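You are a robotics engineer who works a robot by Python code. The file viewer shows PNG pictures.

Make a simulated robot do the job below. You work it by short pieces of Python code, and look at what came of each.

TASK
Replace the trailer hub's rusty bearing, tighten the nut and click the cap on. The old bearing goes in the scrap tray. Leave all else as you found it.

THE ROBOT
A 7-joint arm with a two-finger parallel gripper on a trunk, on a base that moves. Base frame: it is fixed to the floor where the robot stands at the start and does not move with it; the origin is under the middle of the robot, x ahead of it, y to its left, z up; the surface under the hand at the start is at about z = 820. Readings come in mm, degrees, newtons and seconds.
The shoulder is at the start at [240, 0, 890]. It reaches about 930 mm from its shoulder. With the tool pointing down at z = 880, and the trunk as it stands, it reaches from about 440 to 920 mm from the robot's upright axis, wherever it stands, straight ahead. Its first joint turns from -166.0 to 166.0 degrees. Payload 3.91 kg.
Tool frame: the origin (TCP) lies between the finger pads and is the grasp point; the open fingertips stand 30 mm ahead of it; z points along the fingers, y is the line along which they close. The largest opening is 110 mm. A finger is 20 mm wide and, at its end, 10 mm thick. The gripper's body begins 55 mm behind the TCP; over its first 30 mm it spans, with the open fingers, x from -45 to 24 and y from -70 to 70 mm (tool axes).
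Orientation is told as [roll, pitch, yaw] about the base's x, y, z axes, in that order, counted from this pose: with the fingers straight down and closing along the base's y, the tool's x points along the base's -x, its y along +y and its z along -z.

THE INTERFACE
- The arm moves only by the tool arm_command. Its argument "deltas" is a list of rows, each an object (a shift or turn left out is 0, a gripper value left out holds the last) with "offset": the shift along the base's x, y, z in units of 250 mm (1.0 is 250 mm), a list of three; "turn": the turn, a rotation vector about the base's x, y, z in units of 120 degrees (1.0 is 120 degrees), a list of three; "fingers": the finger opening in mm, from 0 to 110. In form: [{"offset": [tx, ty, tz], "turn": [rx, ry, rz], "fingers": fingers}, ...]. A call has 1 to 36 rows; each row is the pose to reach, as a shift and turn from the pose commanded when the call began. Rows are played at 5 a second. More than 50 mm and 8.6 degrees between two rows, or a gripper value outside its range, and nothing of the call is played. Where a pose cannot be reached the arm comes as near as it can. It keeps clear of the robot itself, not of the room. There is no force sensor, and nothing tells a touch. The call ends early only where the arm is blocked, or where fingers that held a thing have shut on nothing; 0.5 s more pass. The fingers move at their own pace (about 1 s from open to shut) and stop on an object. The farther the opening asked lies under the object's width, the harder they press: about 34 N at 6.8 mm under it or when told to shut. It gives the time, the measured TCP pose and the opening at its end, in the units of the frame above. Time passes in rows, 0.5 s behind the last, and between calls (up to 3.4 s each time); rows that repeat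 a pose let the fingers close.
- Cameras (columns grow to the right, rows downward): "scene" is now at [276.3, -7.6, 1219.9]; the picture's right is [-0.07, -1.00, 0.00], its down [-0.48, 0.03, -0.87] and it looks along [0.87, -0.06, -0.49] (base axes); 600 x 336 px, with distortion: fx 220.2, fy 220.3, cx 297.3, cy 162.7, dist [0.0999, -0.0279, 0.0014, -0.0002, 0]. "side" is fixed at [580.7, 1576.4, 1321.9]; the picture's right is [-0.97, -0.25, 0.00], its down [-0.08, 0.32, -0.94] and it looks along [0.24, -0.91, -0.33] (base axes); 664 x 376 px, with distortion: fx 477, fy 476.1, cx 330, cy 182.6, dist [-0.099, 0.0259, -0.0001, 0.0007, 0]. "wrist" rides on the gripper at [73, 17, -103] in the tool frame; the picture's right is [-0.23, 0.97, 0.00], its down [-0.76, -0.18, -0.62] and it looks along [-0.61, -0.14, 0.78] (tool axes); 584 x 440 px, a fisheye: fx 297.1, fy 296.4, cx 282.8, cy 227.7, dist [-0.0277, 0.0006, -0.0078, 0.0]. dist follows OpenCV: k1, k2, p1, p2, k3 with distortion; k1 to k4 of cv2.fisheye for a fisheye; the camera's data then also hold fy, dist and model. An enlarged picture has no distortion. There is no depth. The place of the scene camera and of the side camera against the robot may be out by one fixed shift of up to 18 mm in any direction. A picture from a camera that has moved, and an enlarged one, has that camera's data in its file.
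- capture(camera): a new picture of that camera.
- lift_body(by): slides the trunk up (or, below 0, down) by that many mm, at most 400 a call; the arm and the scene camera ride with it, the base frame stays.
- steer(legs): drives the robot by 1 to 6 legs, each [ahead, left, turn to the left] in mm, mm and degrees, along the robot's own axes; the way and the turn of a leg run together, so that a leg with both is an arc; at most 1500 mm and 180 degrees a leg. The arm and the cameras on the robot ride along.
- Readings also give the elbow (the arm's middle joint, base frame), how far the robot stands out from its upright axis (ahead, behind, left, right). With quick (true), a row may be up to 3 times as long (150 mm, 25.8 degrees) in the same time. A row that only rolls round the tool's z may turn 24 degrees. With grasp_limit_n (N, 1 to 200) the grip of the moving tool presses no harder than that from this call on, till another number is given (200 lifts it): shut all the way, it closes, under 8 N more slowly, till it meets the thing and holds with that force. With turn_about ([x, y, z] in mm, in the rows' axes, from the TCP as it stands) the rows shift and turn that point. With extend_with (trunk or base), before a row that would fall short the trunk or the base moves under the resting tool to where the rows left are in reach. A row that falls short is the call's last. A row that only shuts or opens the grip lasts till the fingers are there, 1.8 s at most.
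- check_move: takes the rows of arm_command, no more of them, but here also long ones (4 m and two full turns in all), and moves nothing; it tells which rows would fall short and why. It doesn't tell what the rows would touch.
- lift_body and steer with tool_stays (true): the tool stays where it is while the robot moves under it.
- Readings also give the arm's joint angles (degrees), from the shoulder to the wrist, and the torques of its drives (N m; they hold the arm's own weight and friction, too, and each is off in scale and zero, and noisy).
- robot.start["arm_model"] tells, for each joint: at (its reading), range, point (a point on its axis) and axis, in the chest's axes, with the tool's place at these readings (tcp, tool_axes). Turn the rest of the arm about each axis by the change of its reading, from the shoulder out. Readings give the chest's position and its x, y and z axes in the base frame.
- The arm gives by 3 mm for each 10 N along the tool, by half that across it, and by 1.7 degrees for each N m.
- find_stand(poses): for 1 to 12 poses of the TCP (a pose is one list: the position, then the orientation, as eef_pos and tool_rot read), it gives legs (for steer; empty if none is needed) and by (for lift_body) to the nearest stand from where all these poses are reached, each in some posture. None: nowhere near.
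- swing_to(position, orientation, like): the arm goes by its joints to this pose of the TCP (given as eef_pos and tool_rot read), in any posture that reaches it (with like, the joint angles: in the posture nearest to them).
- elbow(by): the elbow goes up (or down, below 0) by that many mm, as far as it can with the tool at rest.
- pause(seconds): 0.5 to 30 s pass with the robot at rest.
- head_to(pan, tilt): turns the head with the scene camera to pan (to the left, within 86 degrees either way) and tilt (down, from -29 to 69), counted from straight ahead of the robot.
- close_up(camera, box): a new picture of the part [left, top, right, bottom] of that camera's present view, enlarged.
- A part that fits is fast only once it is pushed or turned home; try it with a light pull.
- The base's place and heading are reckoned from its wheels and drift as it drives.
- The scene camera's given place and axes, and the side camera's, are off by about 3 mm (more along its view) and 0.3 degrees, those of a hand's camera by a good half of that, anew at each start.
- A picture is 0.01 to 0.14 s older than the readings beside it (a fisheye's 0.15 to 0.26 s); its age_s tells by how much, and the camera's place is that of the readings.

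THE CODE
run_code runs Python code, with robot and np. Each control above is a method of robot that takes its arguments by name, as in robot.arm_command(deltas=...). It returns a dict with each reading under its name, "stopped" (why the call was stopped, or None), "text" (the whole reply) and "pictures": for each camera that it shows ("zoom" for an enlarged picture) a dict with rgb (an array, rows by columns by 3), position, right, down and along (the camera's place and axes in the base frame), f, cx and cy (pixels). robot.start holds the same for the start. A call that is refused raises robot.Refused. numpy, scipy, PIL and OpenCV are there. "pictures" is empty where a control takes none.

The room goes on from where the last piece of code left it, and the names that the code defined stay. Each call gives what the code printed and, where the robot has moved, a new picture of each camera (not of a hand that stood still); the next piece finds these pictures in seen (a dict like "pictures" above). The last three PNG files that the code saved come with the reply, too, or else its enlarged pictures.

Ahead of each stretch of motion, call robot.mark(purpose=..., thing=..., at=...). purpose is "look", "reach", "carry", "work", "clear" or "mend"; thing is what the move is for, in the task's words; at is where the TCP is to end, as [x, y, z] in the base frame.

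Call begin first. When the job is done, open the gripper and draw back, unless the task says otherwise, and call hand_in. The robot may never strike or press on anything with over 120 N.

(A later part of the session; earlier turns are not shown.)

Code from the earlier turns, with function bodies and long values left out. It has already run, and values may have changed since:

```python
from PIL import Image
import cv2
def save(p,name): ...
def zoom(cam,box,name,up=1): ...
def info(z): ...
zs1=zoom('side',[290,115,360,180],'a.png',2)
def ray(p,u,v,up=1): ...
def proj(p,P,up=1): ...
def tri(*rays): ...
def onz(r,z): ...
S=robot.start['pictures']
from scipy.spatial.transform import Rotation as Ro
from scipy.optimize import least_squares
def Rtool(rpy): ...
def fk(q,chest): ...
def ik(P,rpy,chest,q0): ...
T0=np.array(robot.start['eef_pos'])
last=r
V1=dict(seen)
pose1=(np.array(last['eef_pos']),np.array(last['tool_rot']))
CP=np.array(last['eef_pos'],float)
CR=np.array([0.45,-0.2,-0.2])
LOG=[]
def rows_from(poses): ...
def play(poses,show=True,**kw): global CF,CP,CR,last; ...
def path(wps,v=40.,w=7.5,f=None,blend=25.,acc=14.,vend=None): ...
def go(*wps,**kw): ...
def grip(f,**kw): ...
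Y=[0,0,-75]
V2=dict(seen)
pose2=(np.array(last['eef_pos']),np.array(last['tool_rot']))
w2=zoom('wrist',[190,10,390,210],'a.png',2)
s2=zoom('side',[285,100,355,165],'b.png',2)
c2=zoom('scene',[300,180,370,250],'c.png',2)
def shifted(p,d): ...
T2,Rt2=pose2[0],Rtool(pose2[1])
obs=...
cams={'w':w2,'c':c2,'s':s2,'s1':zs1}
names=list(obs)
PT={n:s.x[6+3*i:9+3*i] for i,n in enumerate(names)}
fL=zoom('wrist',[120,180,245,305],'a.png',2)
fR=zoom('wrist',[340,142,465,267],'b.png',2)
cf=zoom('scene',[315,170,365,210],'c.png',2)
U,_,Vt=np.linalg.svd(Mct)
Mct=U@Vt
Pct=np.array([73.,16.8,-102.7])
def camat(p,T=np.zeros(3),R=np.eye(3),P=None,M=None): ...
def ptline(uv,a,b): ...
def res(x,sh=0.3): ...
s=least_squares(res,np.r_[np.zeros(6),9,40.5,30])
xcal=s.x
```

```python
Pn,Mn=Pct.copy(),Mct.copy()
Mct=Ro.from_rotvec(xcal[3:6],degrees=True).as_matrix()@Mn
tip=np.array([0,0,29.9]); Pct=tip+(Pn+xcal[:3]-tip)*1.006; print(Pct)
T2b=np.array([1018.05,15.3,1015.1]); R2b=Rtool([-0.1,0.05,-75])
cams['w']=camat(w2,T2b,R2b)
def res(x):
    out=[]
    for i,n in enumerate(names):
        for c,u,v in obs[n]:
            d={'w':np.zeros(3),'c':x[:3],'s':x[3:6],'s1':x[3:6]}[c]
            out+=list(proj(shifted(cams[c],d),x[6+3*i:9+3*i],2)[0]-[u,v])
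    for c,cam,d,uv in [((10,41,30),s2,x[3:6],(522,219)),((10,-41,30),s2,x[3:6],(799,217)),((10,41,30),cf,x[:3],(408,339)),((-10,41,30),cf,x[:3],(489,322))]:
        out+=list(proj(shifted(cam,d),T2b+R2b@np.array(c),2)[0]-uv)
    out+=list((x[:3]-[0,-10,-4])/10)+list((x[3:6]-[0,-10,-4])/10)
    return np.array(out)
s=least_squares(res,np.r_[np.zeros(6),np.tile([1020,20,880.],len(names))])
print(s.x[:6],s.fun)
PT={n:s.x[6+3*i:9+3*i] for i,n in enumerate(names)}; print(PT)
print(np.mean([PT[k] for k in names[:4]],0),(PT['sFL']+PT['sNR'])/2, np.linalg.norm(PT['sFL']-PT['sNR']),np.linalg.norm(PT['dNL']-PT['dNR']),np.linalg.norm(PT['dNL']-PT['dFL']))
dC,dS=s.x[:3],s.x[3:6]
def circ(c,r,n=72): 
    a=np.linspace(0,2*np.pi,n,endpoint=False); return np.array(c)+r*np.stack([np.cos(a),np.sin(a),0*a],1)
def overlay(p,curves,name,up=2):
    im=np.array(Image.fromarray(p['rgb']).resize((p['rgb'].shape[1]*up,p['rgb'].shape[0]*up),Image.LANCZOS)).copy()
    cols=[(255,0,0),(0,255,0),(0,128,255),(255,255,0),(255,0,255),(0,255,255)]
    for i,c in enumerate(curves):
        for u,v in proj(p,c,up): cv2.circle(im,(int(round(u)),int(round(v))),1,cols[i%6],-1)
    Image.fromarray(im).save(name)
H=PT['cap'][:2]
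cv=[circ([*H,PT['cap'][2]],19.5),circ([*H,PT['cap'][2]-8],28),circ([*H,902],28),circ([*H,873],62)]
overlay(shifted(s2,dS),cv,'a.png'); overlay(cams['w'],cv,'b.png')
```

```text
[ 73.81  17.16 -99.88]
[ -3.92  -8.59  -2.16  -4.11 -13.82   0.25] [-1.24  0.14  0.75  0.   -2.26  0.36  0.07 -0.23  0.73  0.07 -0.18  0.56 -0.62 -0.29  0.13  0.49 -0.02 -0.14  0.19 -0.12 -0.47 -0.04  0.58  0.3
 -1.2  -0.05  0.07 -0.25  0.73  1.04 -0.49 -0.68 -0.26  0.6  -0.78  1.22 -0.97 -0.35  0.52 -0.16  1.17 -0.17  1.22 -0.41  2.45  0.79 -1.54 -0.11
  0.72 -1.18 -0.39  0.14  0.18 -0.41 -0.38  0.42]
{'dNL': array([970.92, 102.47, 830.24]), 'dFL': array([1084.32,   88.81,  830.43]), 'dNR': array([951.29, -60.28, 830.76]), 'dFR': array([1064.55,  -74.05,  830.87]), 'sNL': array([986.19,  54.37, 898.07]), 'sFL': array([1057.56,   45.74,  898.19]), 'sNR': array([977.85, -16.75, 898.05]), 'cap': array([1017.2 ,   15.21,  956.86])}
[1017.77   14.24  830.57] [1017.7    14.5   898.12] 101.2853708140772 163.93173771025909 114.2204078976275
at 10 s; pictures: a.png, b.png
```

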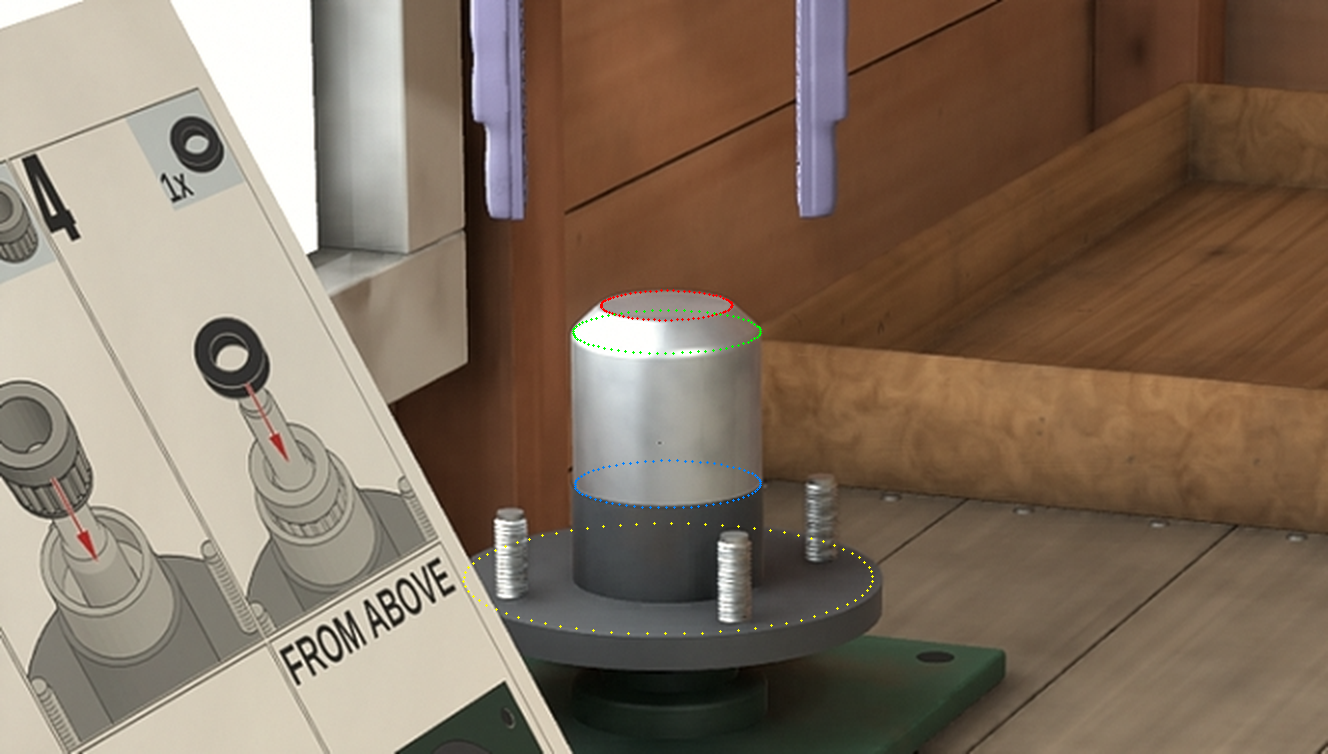

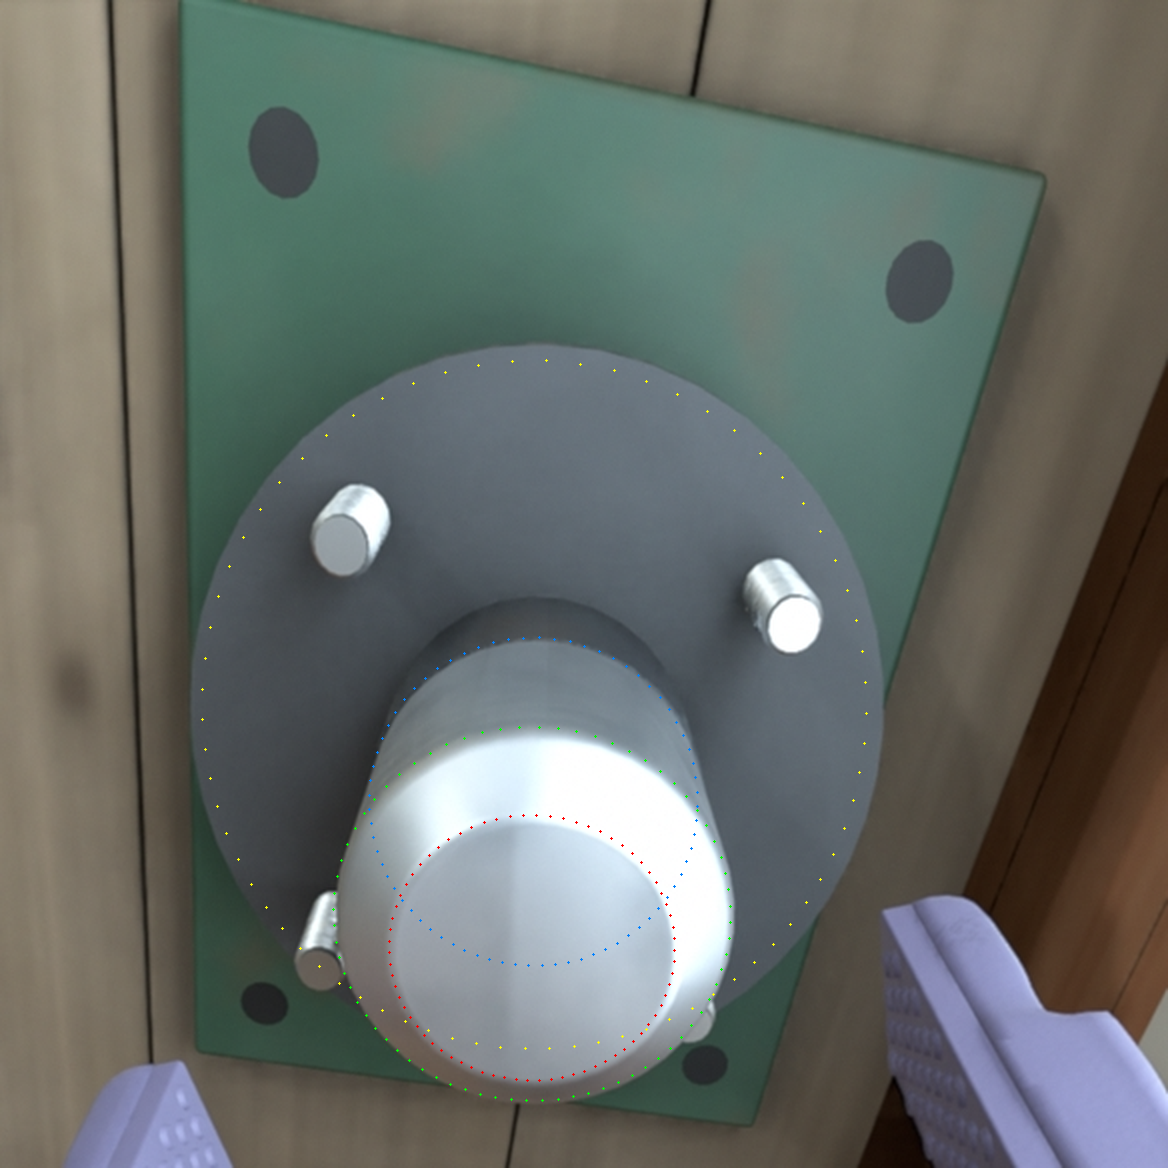

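```python
HC=np.array([1017.6,13.4])
robot.mark(purpose='reach',thing='cap',at=[*HC,940])
r=go(([*HC,940],Y),v=25,acc=10)
w3=zoom('wrist',[170,0,400,300],'a.png',2); s3=zoom('side',[285,100,355,165],'b.png',2); c3=zoom('scene',[300,180,370,250],'c.png',2)
pose3=(np.array(last['eef_pos']),np.array(last['tool_rot'])); info(w3)
```

```text
t 11.4 cmd [1017.6   13.4  940. ] [  0.   0. -75.] meas [1016.9, 16.3, 939.8] [-0.2, 0.0, -75.0] w 79.8 
   q [47.0, 93.8, -93.6, 60.3, -84.9, 88.9, -92.2] tq [0.37, 24.55, 7.08, -0.74, 0.02, -0.15, 0.05]
{'position': array([1015. ,   89.6, 1043.2]), 'right': array([ 1.  ,  0.03, -0.  ]), 'down': array([ 0.03, -0.78,  0.62]), 'along': array([ 0.02, -0.62, -0.78]), 'f': 431.3, 'cx': 286.4, 'cy': 469.5, 'age_s': 0.212} (584, 584, 3)
at 11 s; pictures: scene, wrist, side, a.png, b.png, c.png
```

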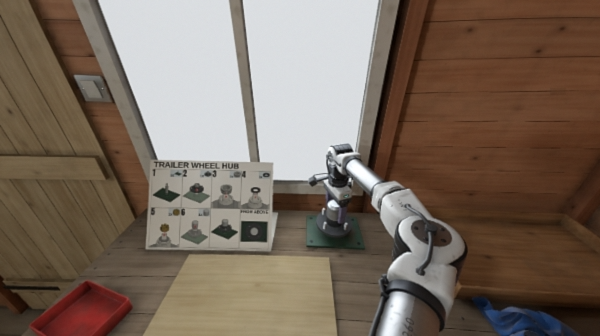

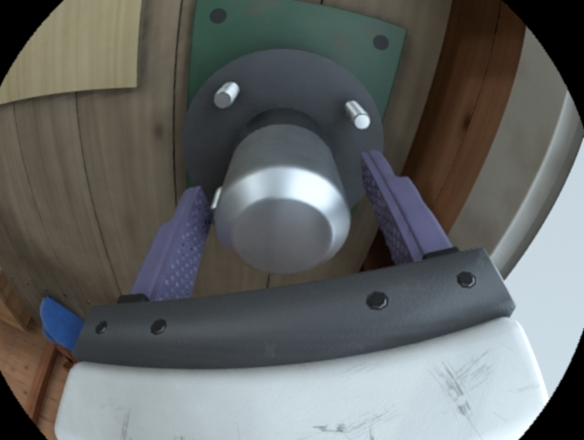

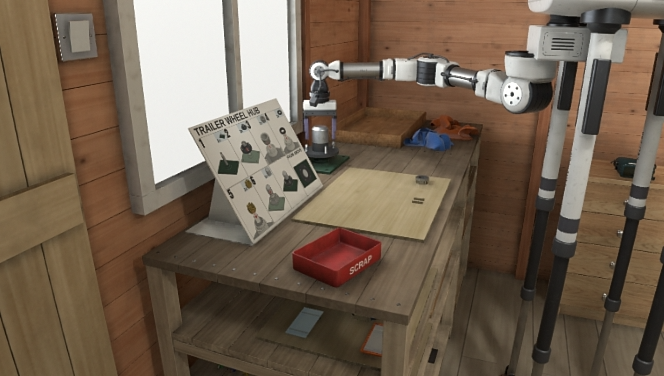

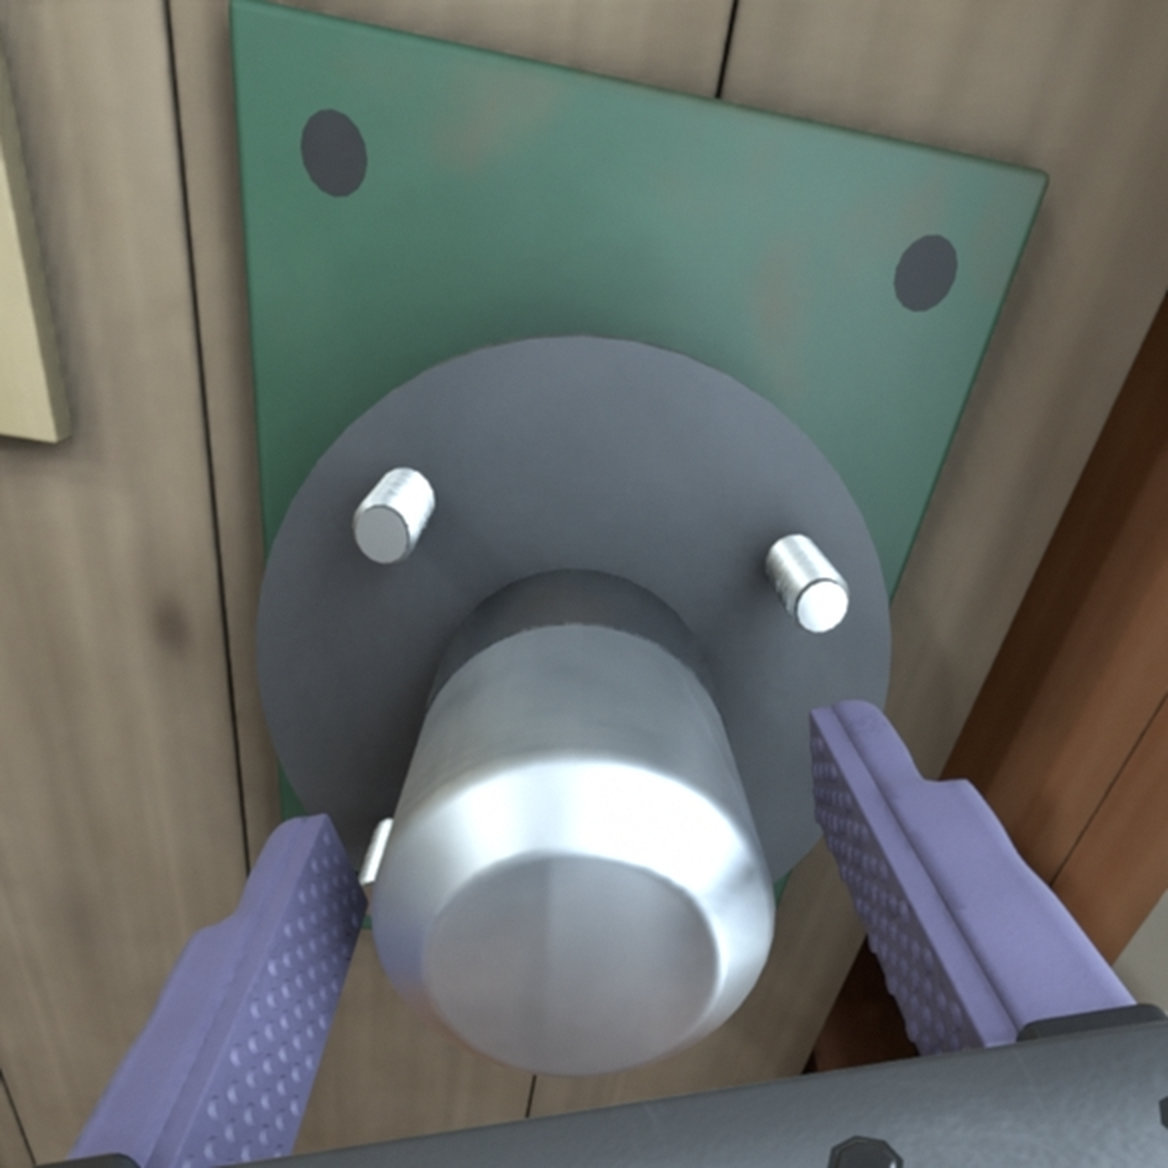

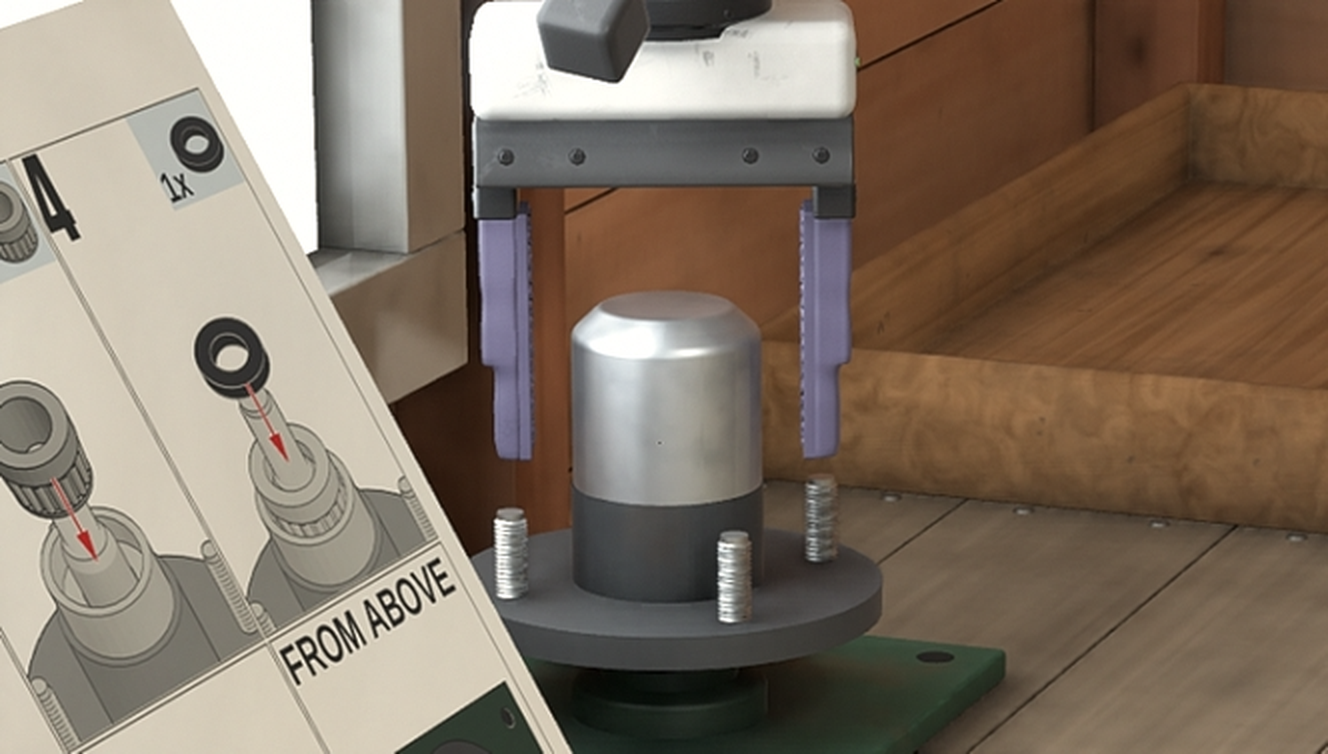

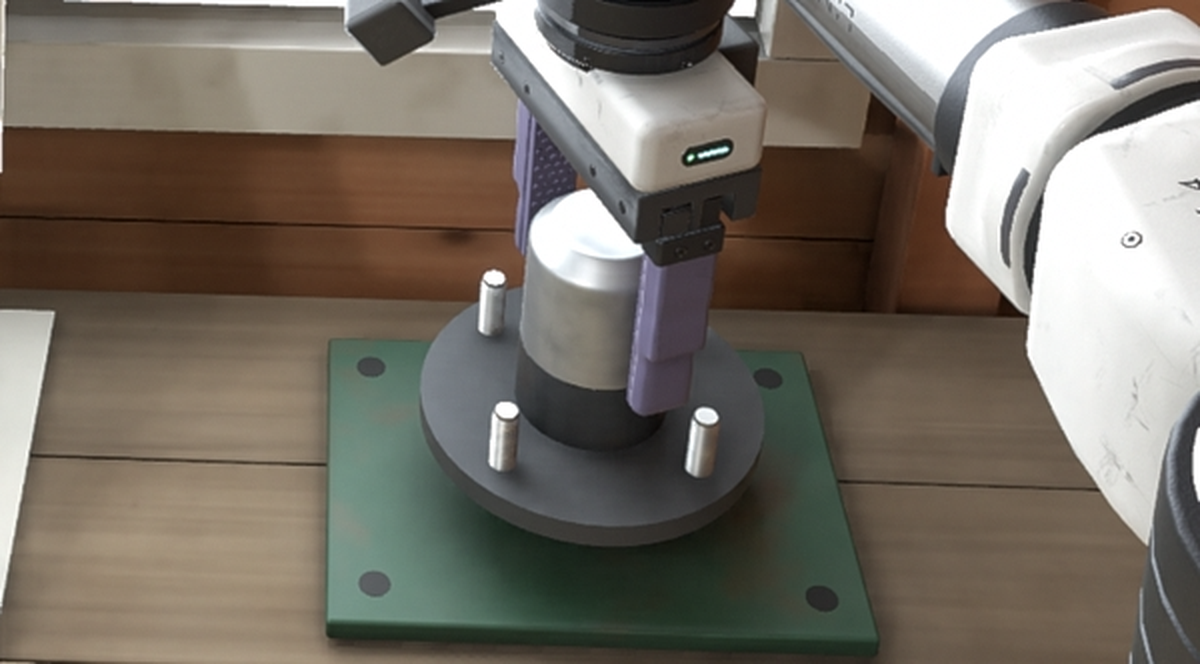

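```python
from scipy.ndimage import map_coordinates, gaussian_filter
def edges(p,P,Pt,k=4,thr=4):
    """P: 3D points, Pt: neighbours along the curve; returns found edge pixels, normals, ok"""
    if '_g' not in p: p['_g']=[gaussian_filter(p['rgb'][...,c].astype(float),0.7) for c in range(3)]
    uv=proj(p,P); t=proj(p,Pt)-uv; t/=np.linalg.norm(t,axis=1)[:,None]; n=np.stack([t[:,1],-t[:,0]],1)
    ss=np.arange(-k-.5,k+.51,0.25); prof=0
    for dt in (-1,0,1):
        xy=uv[:,None]+dt*t[:,None]+ss[None,:,None]*n[:,None]
        prof=prof+np.stack([map_coordinates(g,[xy[...,1],xy[...,0]],order=1,mode='nearest') for g in p['_g']],-1)/3
    g=np.linalg.norm(prof[:,4:]-prof[:,:-4],axis=-1); sm=ss[2:-2]; j=g.argmax(1); gm=g.max(1)
    wgt=np.clip(g-0.6*gm[:,None],0,None)*(np.abs(sm[None]-sm[j][:,None])<1.6); off=(wgt*sm).sum(1)/(wgt.sum(1)+1e-9)
    h,w=p['rgb'].shape[:2]
    ok=(gm>thr)&(j>0)&(j<len(sm)-1)&(uv[:,0]>3)&(uv[:,0]<w-4)&(uv[:,1]>3)&(uv[:,1]<h-4)
    return uv+off[:,None]*n,n,ok
def arc(c,r,a0=0,a1=360,n=60):
    a=np.radians(np.linspace(a0,a1,n,endpoint=False)); f=lambda a:np.array(c)+r*np.stack([np.cos(a),np.sin(a),0*a],1)
    return f(a),f(a+1e-3)
def seg(a,b,n=12):
    t=np.linspace(0.12,0.88,n)[:,None]; a=np.array(a);b=np.array(b); return a+(b-a)*t,a+(b-a)*(t+1e-3)
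def efit(model,x0,prior=None,ks=(6,4,2,1.5),thr=4):
    x=np.array(x0,float)
    for k in ks:
        E=[edges(p,*c,k=k,thr=thr) for p,c in model(x)]
        def f(x):
            o=[(((proj(p,c[0])-e)*n).sum(1))[ok] for (p,c),(e,n,ok) in zip(model(x),E)]
            o=np.concatenate(o); sc=max(0.3,k/6); o=np.sign(o)*sc*np.sqrt(np.log1p((o/sc)**2))
            return np.r_[o,prior(x)] if prior else o
        s=least_squares(f,x,x_scale=1.0,diff_step=None); x=s.x
    nok=[int(e[2].sum()) for e in E]
    return x,float(np.median(np.abs(s.fun))),nok
def prep(p):
    if '_g' not in p: p['_g']=[gaussian_filter(p['rgb'][...,c].astype(float),0.7) for c in range(3)]
    return p
HW=np.array([1017.6,14.6])  # the hub's axis defines my frame
def hubcurves(m,studs=True):
    ang,a,b,zd,rd,zf,rf,sa,sr,zs,rs=m; o=[]
    R=Ro.from_euler('z',ang,degrees=True).as_matrix()
    for i in(-1,1):
        for j in(-1,1): o.append(arc(np.r_[HW,zd]+R@[i*a,j*b,0],rd,n=24))
    o.append(arc([*HW,zf],rf,n=120))
    if studs:
        for i in range(4):
            t=np.radians(sa+90*i); o.append(arc([HW[0]+sr*np.cos(t),HW[1]+sr*np.sin(t),zs],rs,n=20))
    return o
prep(w2);prep(w3);prep(s2);prep(c2)
m0=[-6.87,57,82,830.5,6,873,65,38.2,50.7,898.1,4]
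def model(x):
    cs=hubcurves(x[:11]); A=camat(w2,x[11:14],Rtool(x[14:17])); B=camat(w3,x[17:20],Rtool(x[20:23]))
    Sd=shifted(s2,x[23:26]); Cd=shifted(c2,x[26:29])
    return [(A,cs[i]) for i in (0,1,2,3,4,5,6,7)]+[(B,cs[i]) for i in (1,3,4,5,6)]+[(Sd,cs[i]) for i in (0,4)]+[(Cd,cs[i]) for i in (0,1,2,3,4)]
x0=np.r_[m0,T2b,-0.1,0.05,-75,T2b+[-0.4,-0.4,-75],-0.1,0.05,-75,dS,dC]
pr=lambda x:np.r_[(x[13]-1015)*10,(x[19]-940)*3,(x[16]+75)*20,(x[23:29]-x0[23:29])/3]
x,e,nok=efit(model,x0,pr); print(x[:11],'\n',x[11:17],x[17:23],x[23:],e,nok)
HM=x[:11]; dS=x[23:26]; dC=x[26:29]
overlay(camat(w3,x[17:20],Rtool(x[20:23])),[c[0] for c in hubcurves(HM)]+[circ([*HW,902.3],28),circ([*HW,949],28)],'a.png')
```

```text
[ -6.87  57.04  82.1  829.98   5.93 871.71  65.06  38.12  50.91 896.93   4.29] 
 [1018.26   15.49 1014.99   -0.19    0.2   -74.97] [1017.38   13.33  940.17    0.54    0.82  -74.4 ] [ -4.33 -12.79  -0.41  -3.6   -8.55  -3.28] 0.11875179134949546 [24, 24, 22, 24, 93, 15, 19, 18, 24, 5, 52, 11, 18, 24, 88, 24, 24, 24, 24, 104]
at 11 s; pictures: a.png
```

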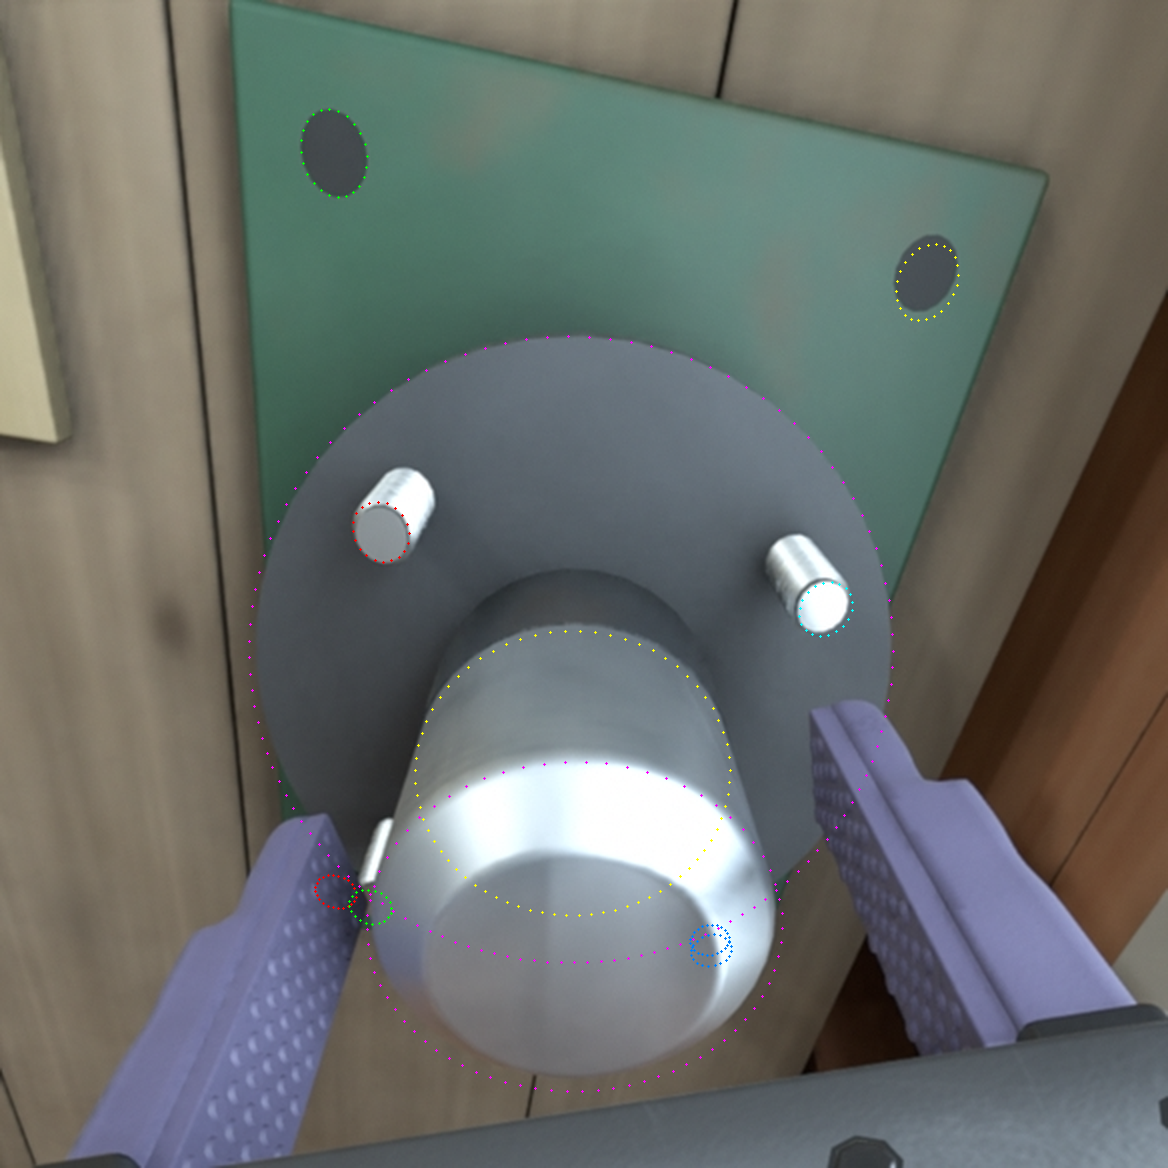

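```python
def centers(m): return [c[0].mean(0) for c in hubcurves(m)]
Cn=centers(HM)
def f(x): 
    B=camat(w3,x[:3],Rtool(x[3:6])); return (proj(B,[Cn[1],Cn[3],Cn[6],Cn[5],[*HW,956.5]],2)-np.array([(334,153),(926,273),(381,534),(822,605),(571,972)])).ravel()*np.r_[np.ones(8),.2,.2]
s=least_squares(f,[1017.6,14.6,940,0,0,-75]); print(s.x,s.fun)
def model(x):
    cs=hubcurves(HM); B=camat(w3,x[:3],Rtool(x[3:6])); return [(B,cs[i]) for i in (1,3,4,5,6)]
x3,e,nok=efit(model,s.x,ks=(3,2,1.5)); print(x3,e,nok)
overlay(camat(w3,x3[:3],Rtool(x3[3:6])),[c[0] for c in hubcurves(HM)]+[circ([*HW,902.3],28),circ([*HW,949],28)],'a.png')
for T,cam in [(x[11:17],s2),(x3,s3)]:
    print(proj(shifted(cam,dS),[T[:3]+Rtool(T[3:6])@np.array(c) for c in [(10,41,30),(10,-41,30)]],2))
```

```text
[1017.62   14.48  943.04   -0.18    0.01  -75.09] [-0.39  0.26  0.37  0.04  0.57 -0.54 -0.6  -0.08  0.17  1.55]
[1017.57   14.62  943.38   -0.11   -0.05  -75.06] 0.11232092011964102 [24, 24, 78, 13, 18]
[[522.83 216.34]
 [800.95 215.04]]
[[529.45 451.92]
 [803.39 451.07]]
at 11 s; pictures: a.png
```

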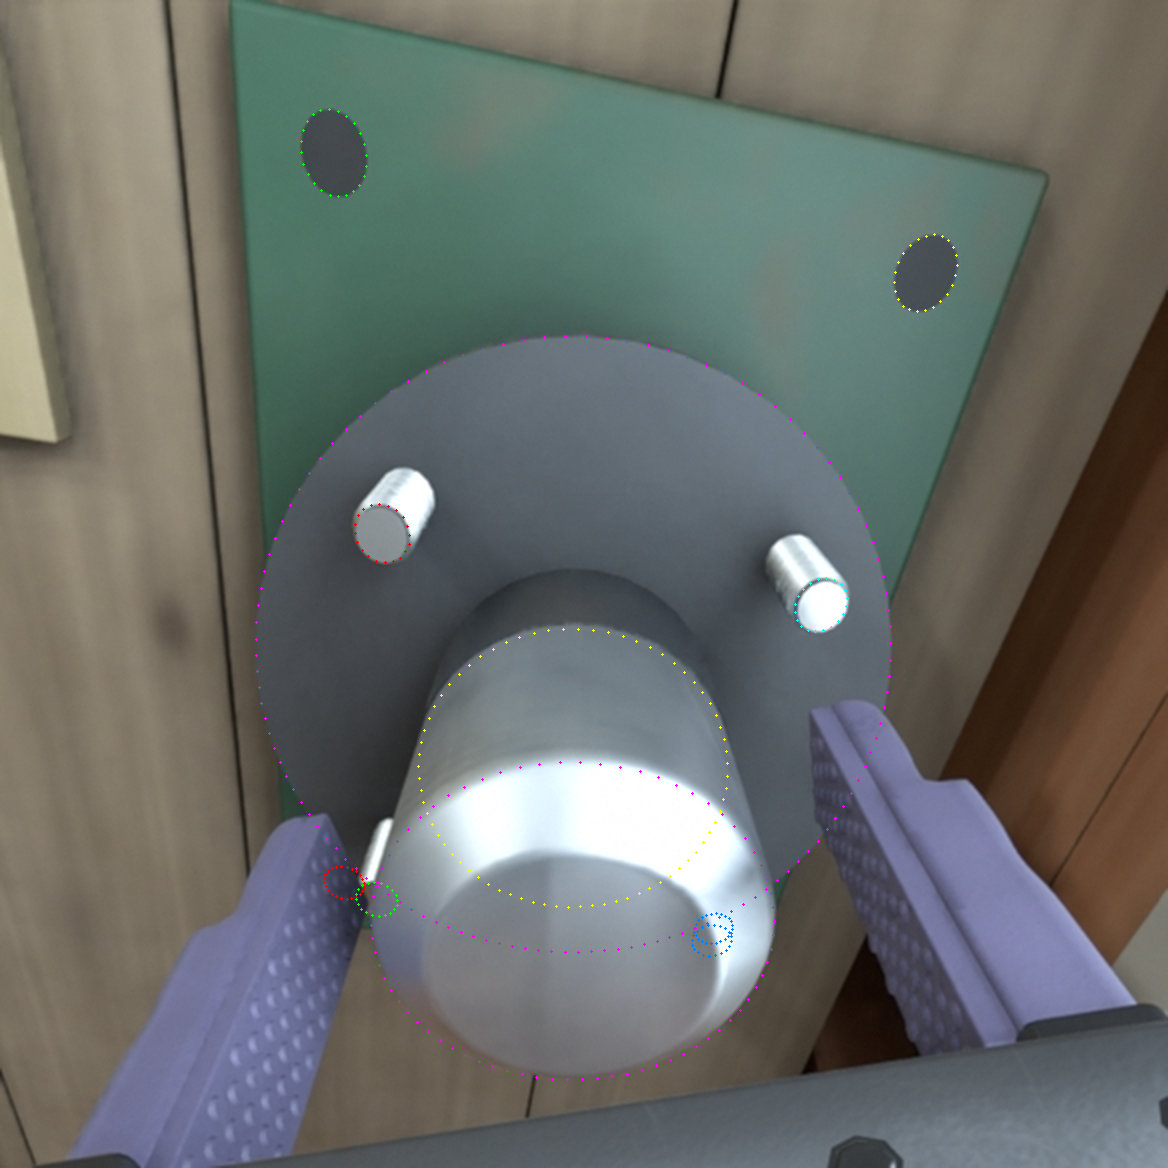

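```python
def shot(cam,box):
    r=robot.close_up(camera=cam,box=box); return prep(r['pictures']['zoom'])
def show(p,name,up=2):
    im=Image.fromarray(p['rgb']); im.resize((int(im.width*up),int(im.height*up)),Image.LANCZOS).save(name)
def locate(p,x0,idx=(1,3,4,5,6),ks=(8,5,3,2,1.5)):
    def model(x):
        cs=hubcurves(HM); B=camat(p,x[:3],Rtool(x[3:6])); return [(B,cs[i]) for i in idx]
    x0=np.array(x0,float)
    return efit(model,x0,lambda x:np.r_[(x[3:6]-x0[3:6])/1.0],ks=ks)
w3b=shot('wrist',[170,0,400,300]); print(locate(w3b,x3)); print(np.abs(w3b['rgb'].astype(float)-w3['rgb']).mean())
r=robot.capture(camera='wrist'); print(r['text']); wf=prep(r['pictures']['wrist']); print(locate(wf,x3,ks=(3,2,1.5)))
for L in LOG:
    d=L[2]; p,R,_,_=fk(d['joint angles'],np.zeros(3)); A=np.array(d['chest axes']).T; print(A@p+d['chest position'],d['eef_pos'])
```

```text
(array([1017.57,   14.62,  943.37,   -0.11,   -0.04,  -75.06]), 0.1176355305405743, [24, 24, 77, 12, 18])
3.9025438637643086
taken
(array([1017.66,   14.54,  943.52,   -0.01,   -0.15,  -75.02]), 0.11186517501367504, [24, 24, 71, 18, 18])
[1016.9    14.77 1014.32] [1018.0, 16.7, 1015.5]
[1016.39   15.2   940.  ] [1016.9, 16.3, 939.8]
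at 11 s; pictures: 040_zoom.png
```

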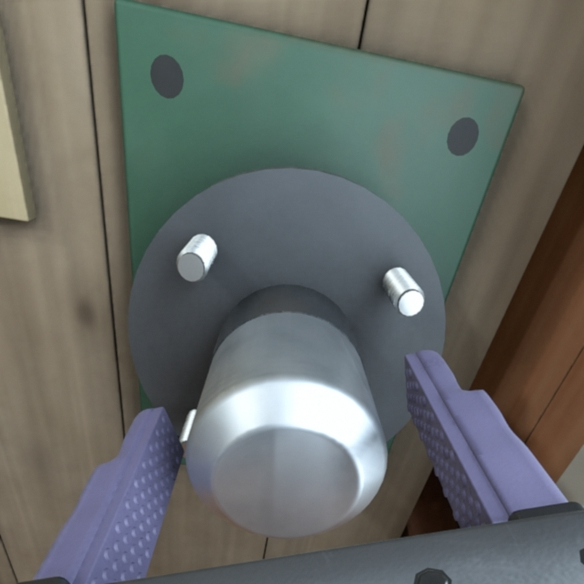

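```python
robot.mark(purpose='reach',thing='cap',at=[*HC,940])
r=grip(0)
WB=[170,0,400,300]; SB=[285,100,355,165]; CB=[300,180,370,250]
w4=shot('wrist',WB); x4,e,n=locate(w4,x3); print(x4,e,n); s4=shot('side',SB); show(w4,'a.png'); show(s4,'b.png')
```

```text
t 13.1 cmd [1017.6   13.4  940. ] [  0.   0. -75.] meas [1017.2, 16.3, 939.9] [-0.1, 0.0, -75.0] w 55.5 
   q [47.0, 93.8, -93.6, 60.2, -84.9, 88.9, -92.2] tq [0.14, 24.36, 6.86, -0.52, -0.05, -0.01, 0.02]
[1017.6    15.01  940.     -0.1    -0.05  -75.07] 0.1051939202687863 [24, 24, 74, 14, 18]
at 13 s; pictures: scene, wrist, side, a.png, b.png
```

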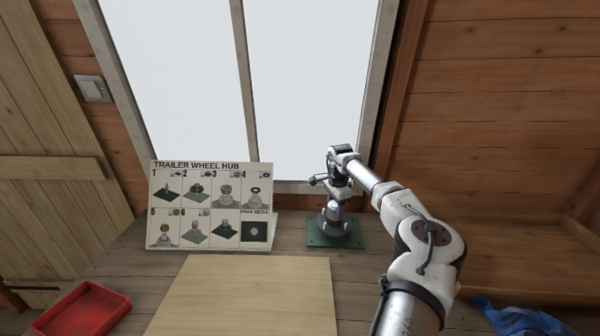

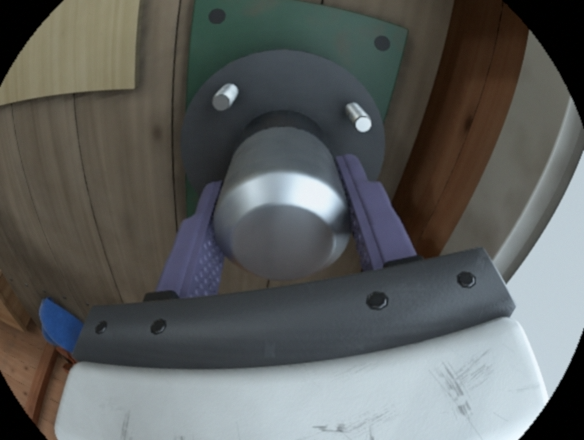

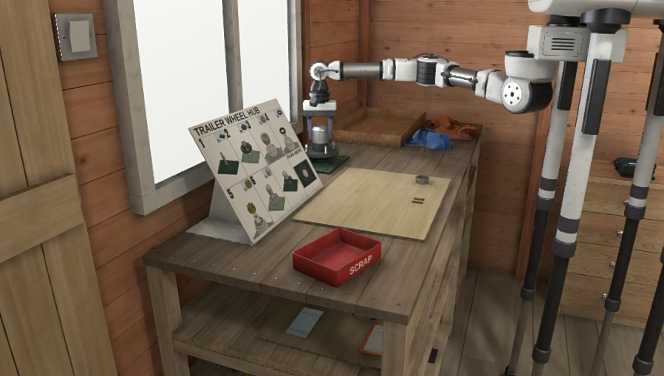

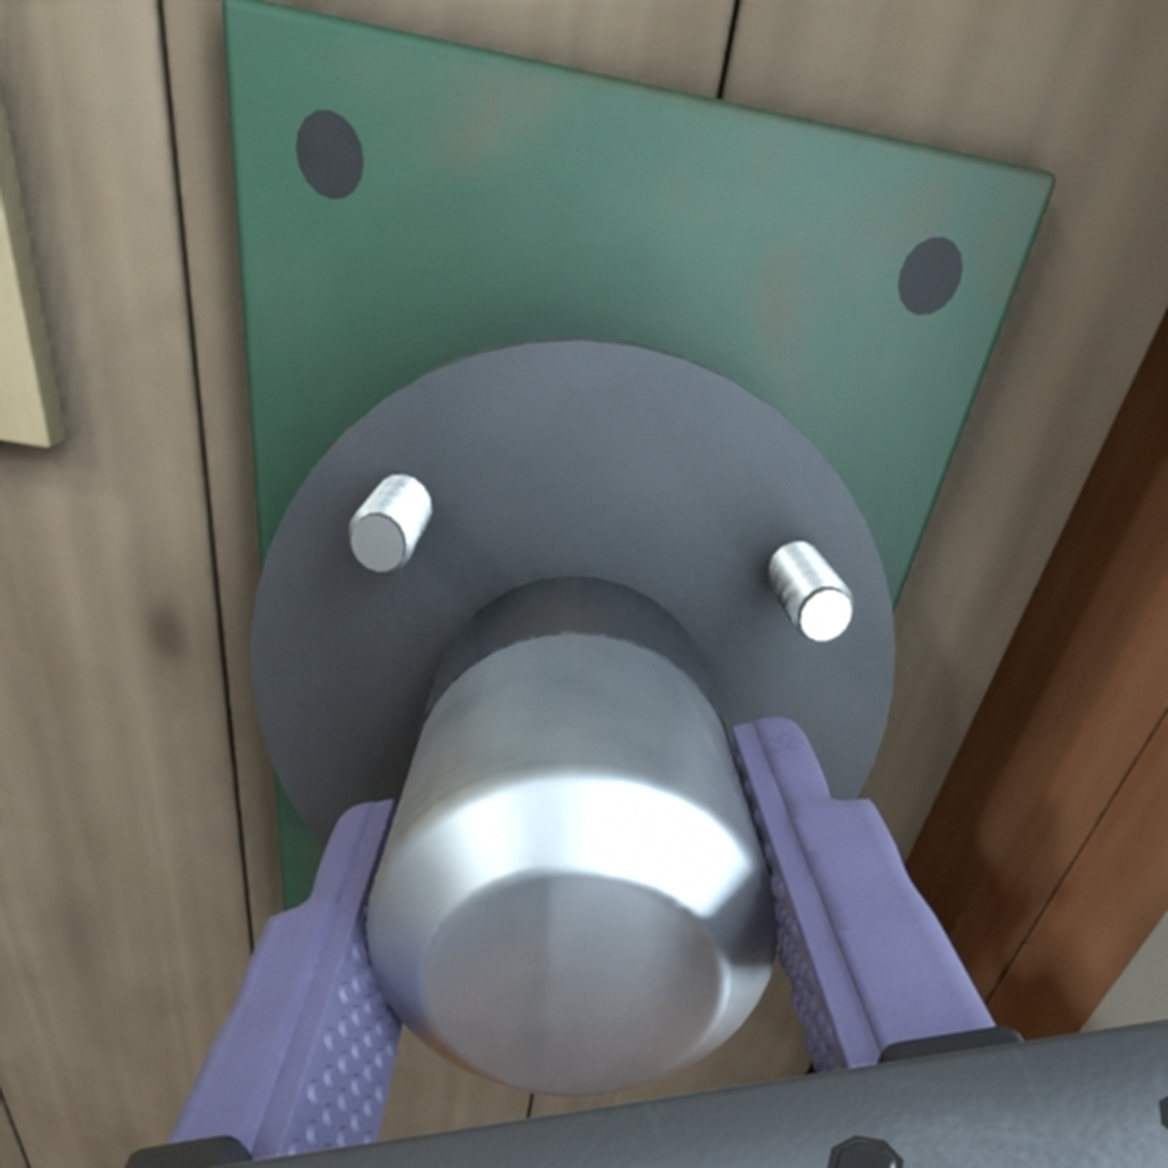

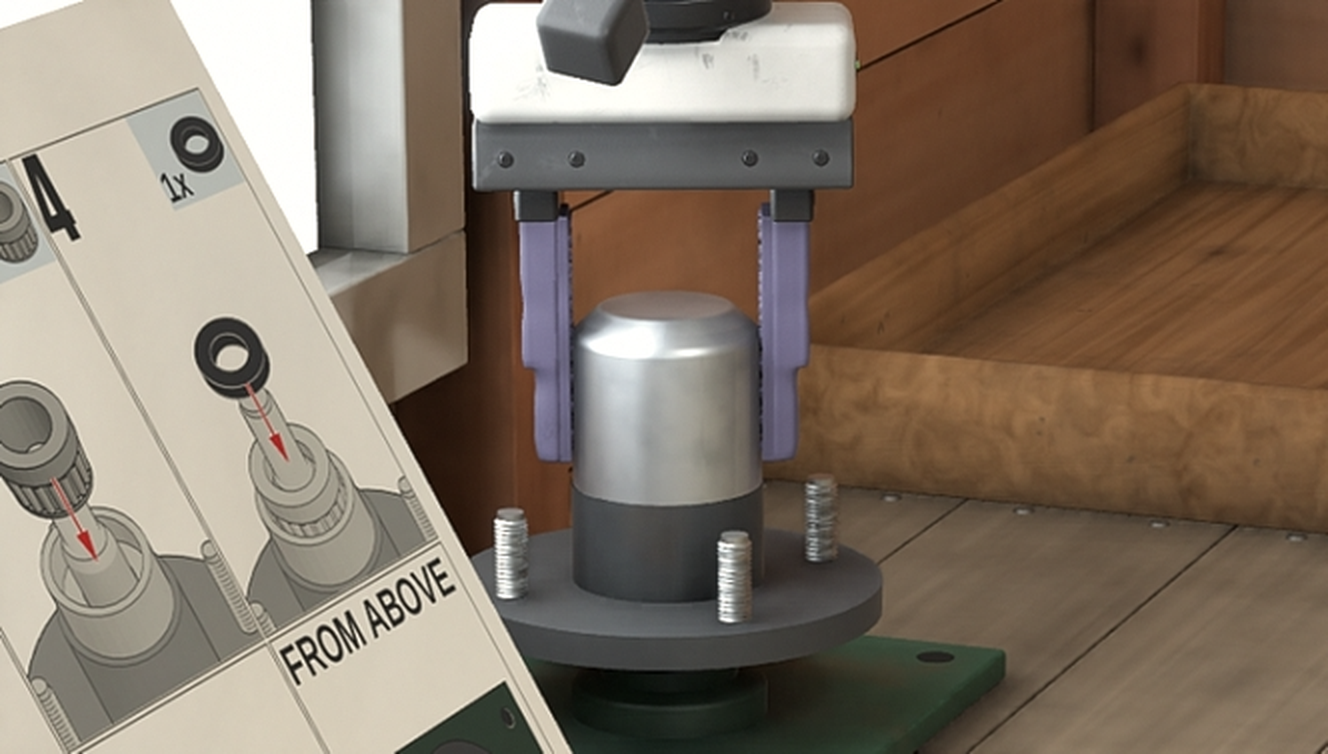

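```python
_path0=path
def path(wps,tail=True,**kw):
    out=_path0(wps,**kw)
    if tail:
        a=out[-2] if len(out)>1 else (CP,CR,None); b=out[-1]
        out=out[:-1]+[(b[0]+(a[0]-b[0])*0.06,b[1]+(a[1]-b[1])*0.06,b[2]),b]
    return out
robot.mark(purpose='work',thing='cap',at=[*HC,962])
r=go(([*HC,962],Y),v=4,acc=3)
w5=shot('wrist',WB); x5,e,n=locate(w5,[1017.6,15,last['eef_pos'][2],-0.1,0,-75]); print(x5,e,n); s5=shot('side',SB); show(w5,'a.png'); show(s5,'b.png')
```

```text
t 14.9 cmd [1017.6   13.4  962. ] [  0.   0. -75.] meas [1017.7, 13.3, 962.6] [-0.1, 0.0, -75.0] w 55.5 
   q [47.1, 95.4, -92.6, 59.8, -84.0, 90.6, -92.6] tq [-0.17, 24.38, 7.36, -1.57, 0.19, 0.0, -0.05]
[1016.89   12.79  960.46   -0.14   -0.16  -75.12] 0.10518133060057641 [24, 24, 81, 18, 17]
at 15 s; pictures: scene, wrist, side, a.png, b.png
```

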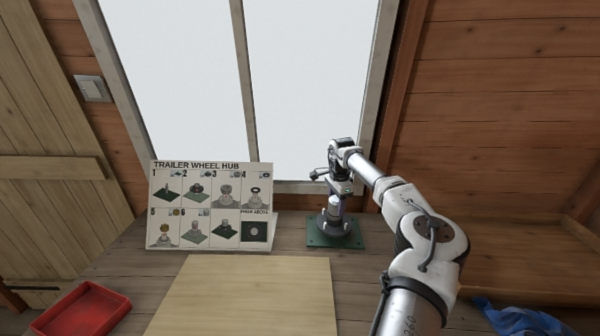

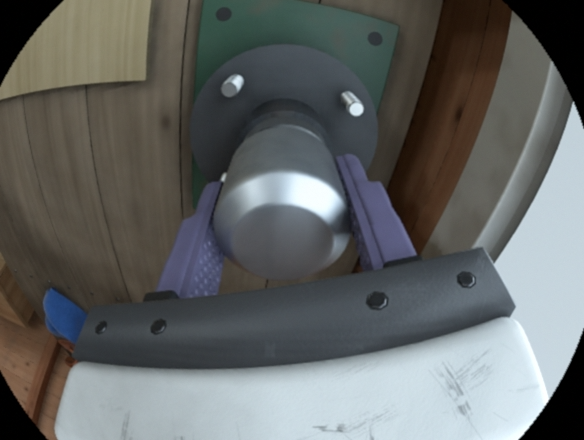

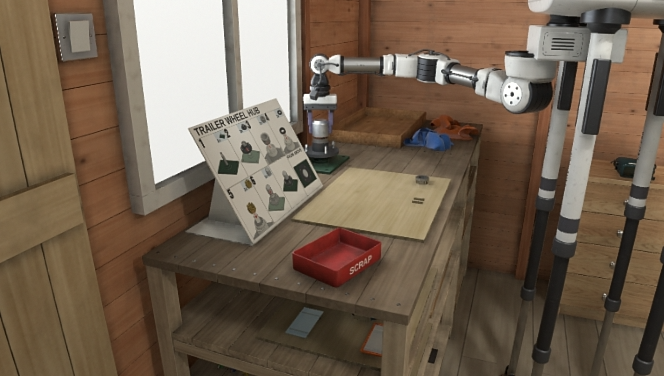

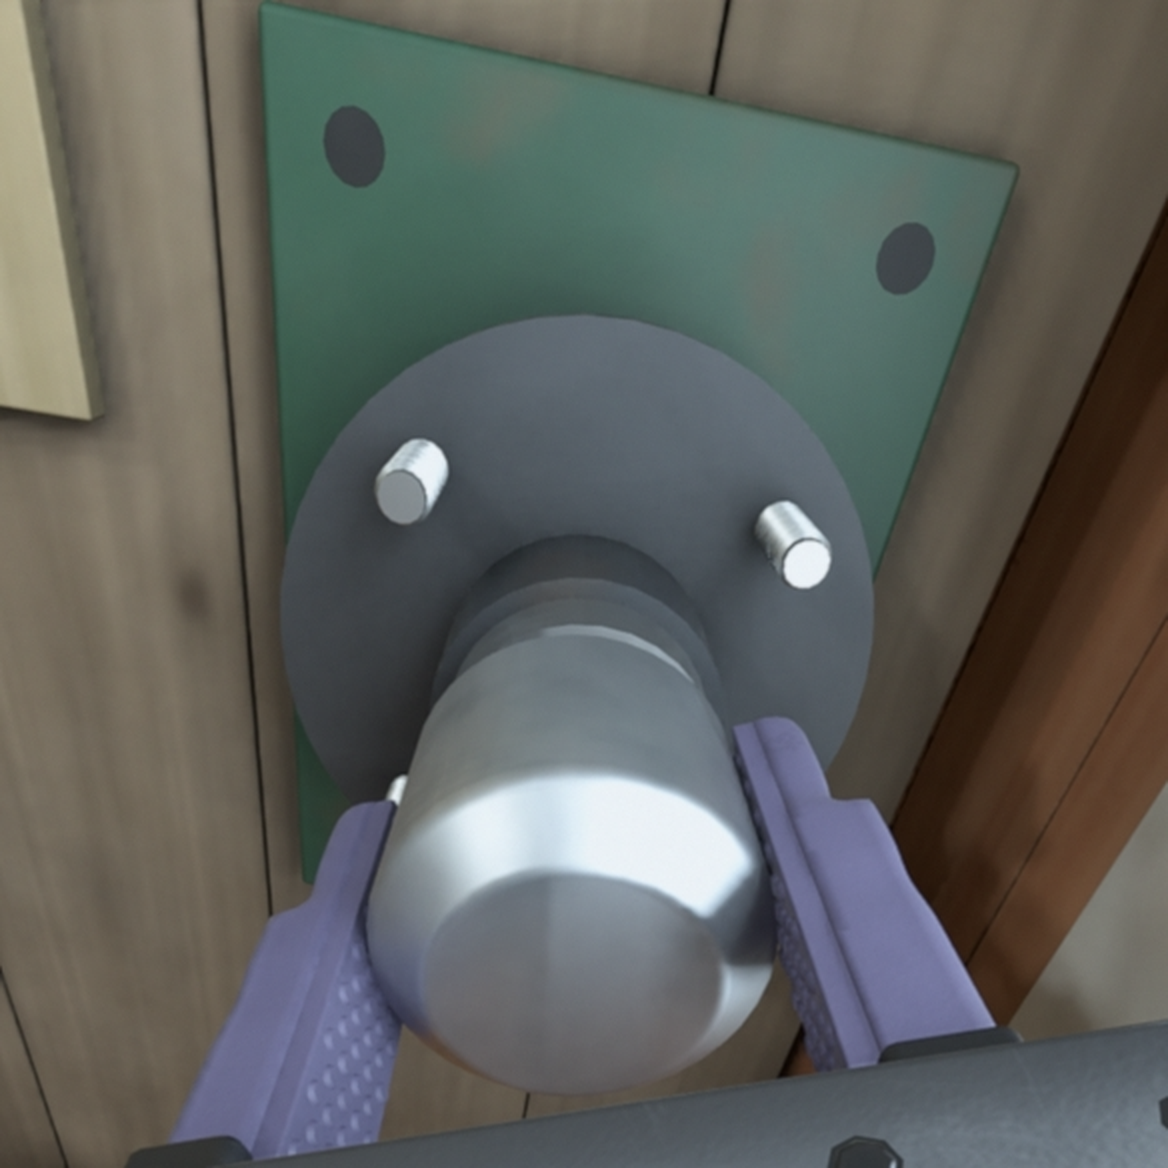

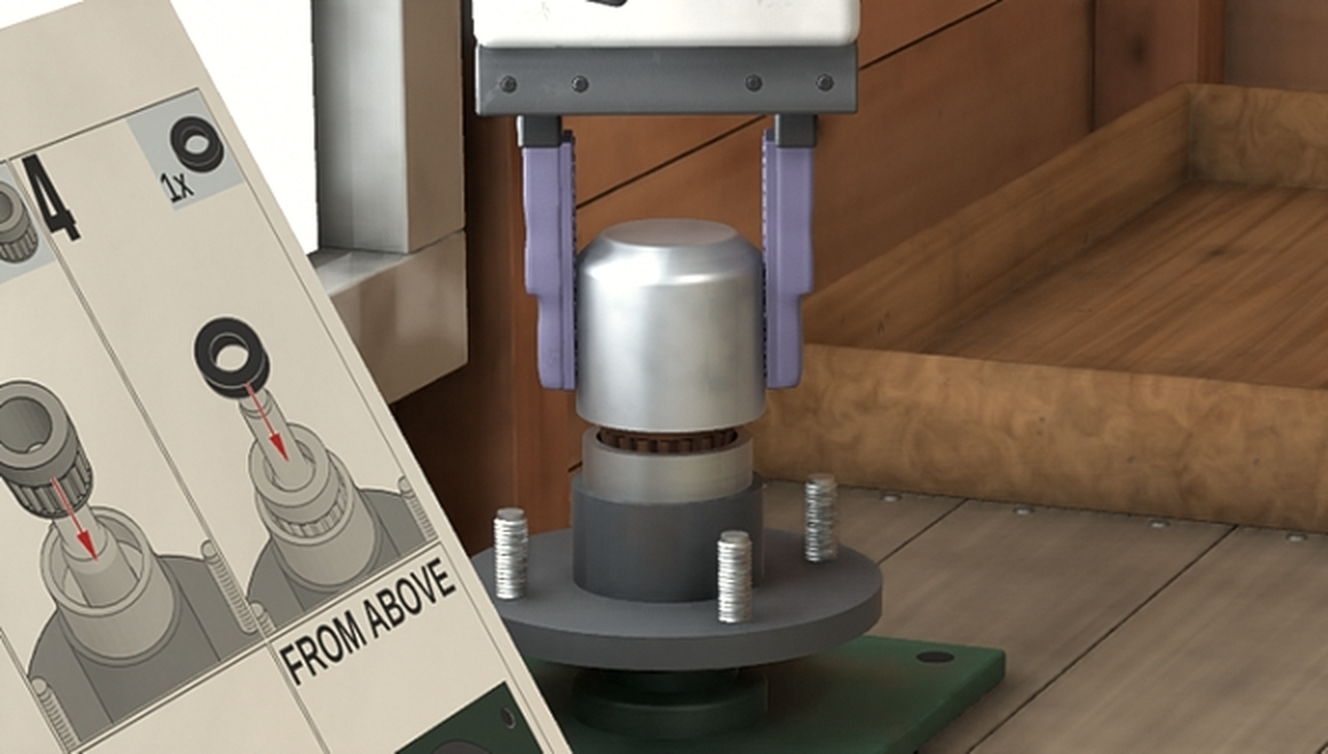

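```python
def cw(p,x): return camat(p,x[:3],Rtool(x[3:6]))
xw2=x[11:17].copy()
print(tri(ray(cw(w4,x4),50,447,2),ray(cw(w5,x5),91,419,2),ray(shifted(zs1,dS),950,608,2)))
cb=shot('scene',[300,235,360,275]); show(cb,'a.png')
sb=shot('side',[280,200,330,235]); show(sb,'b.png')
```

```text
(array([903.08,  54.05, 827.82]), [0.2, 0.3, 0.5])
at 15 s; pictures: a.png, b.png
```

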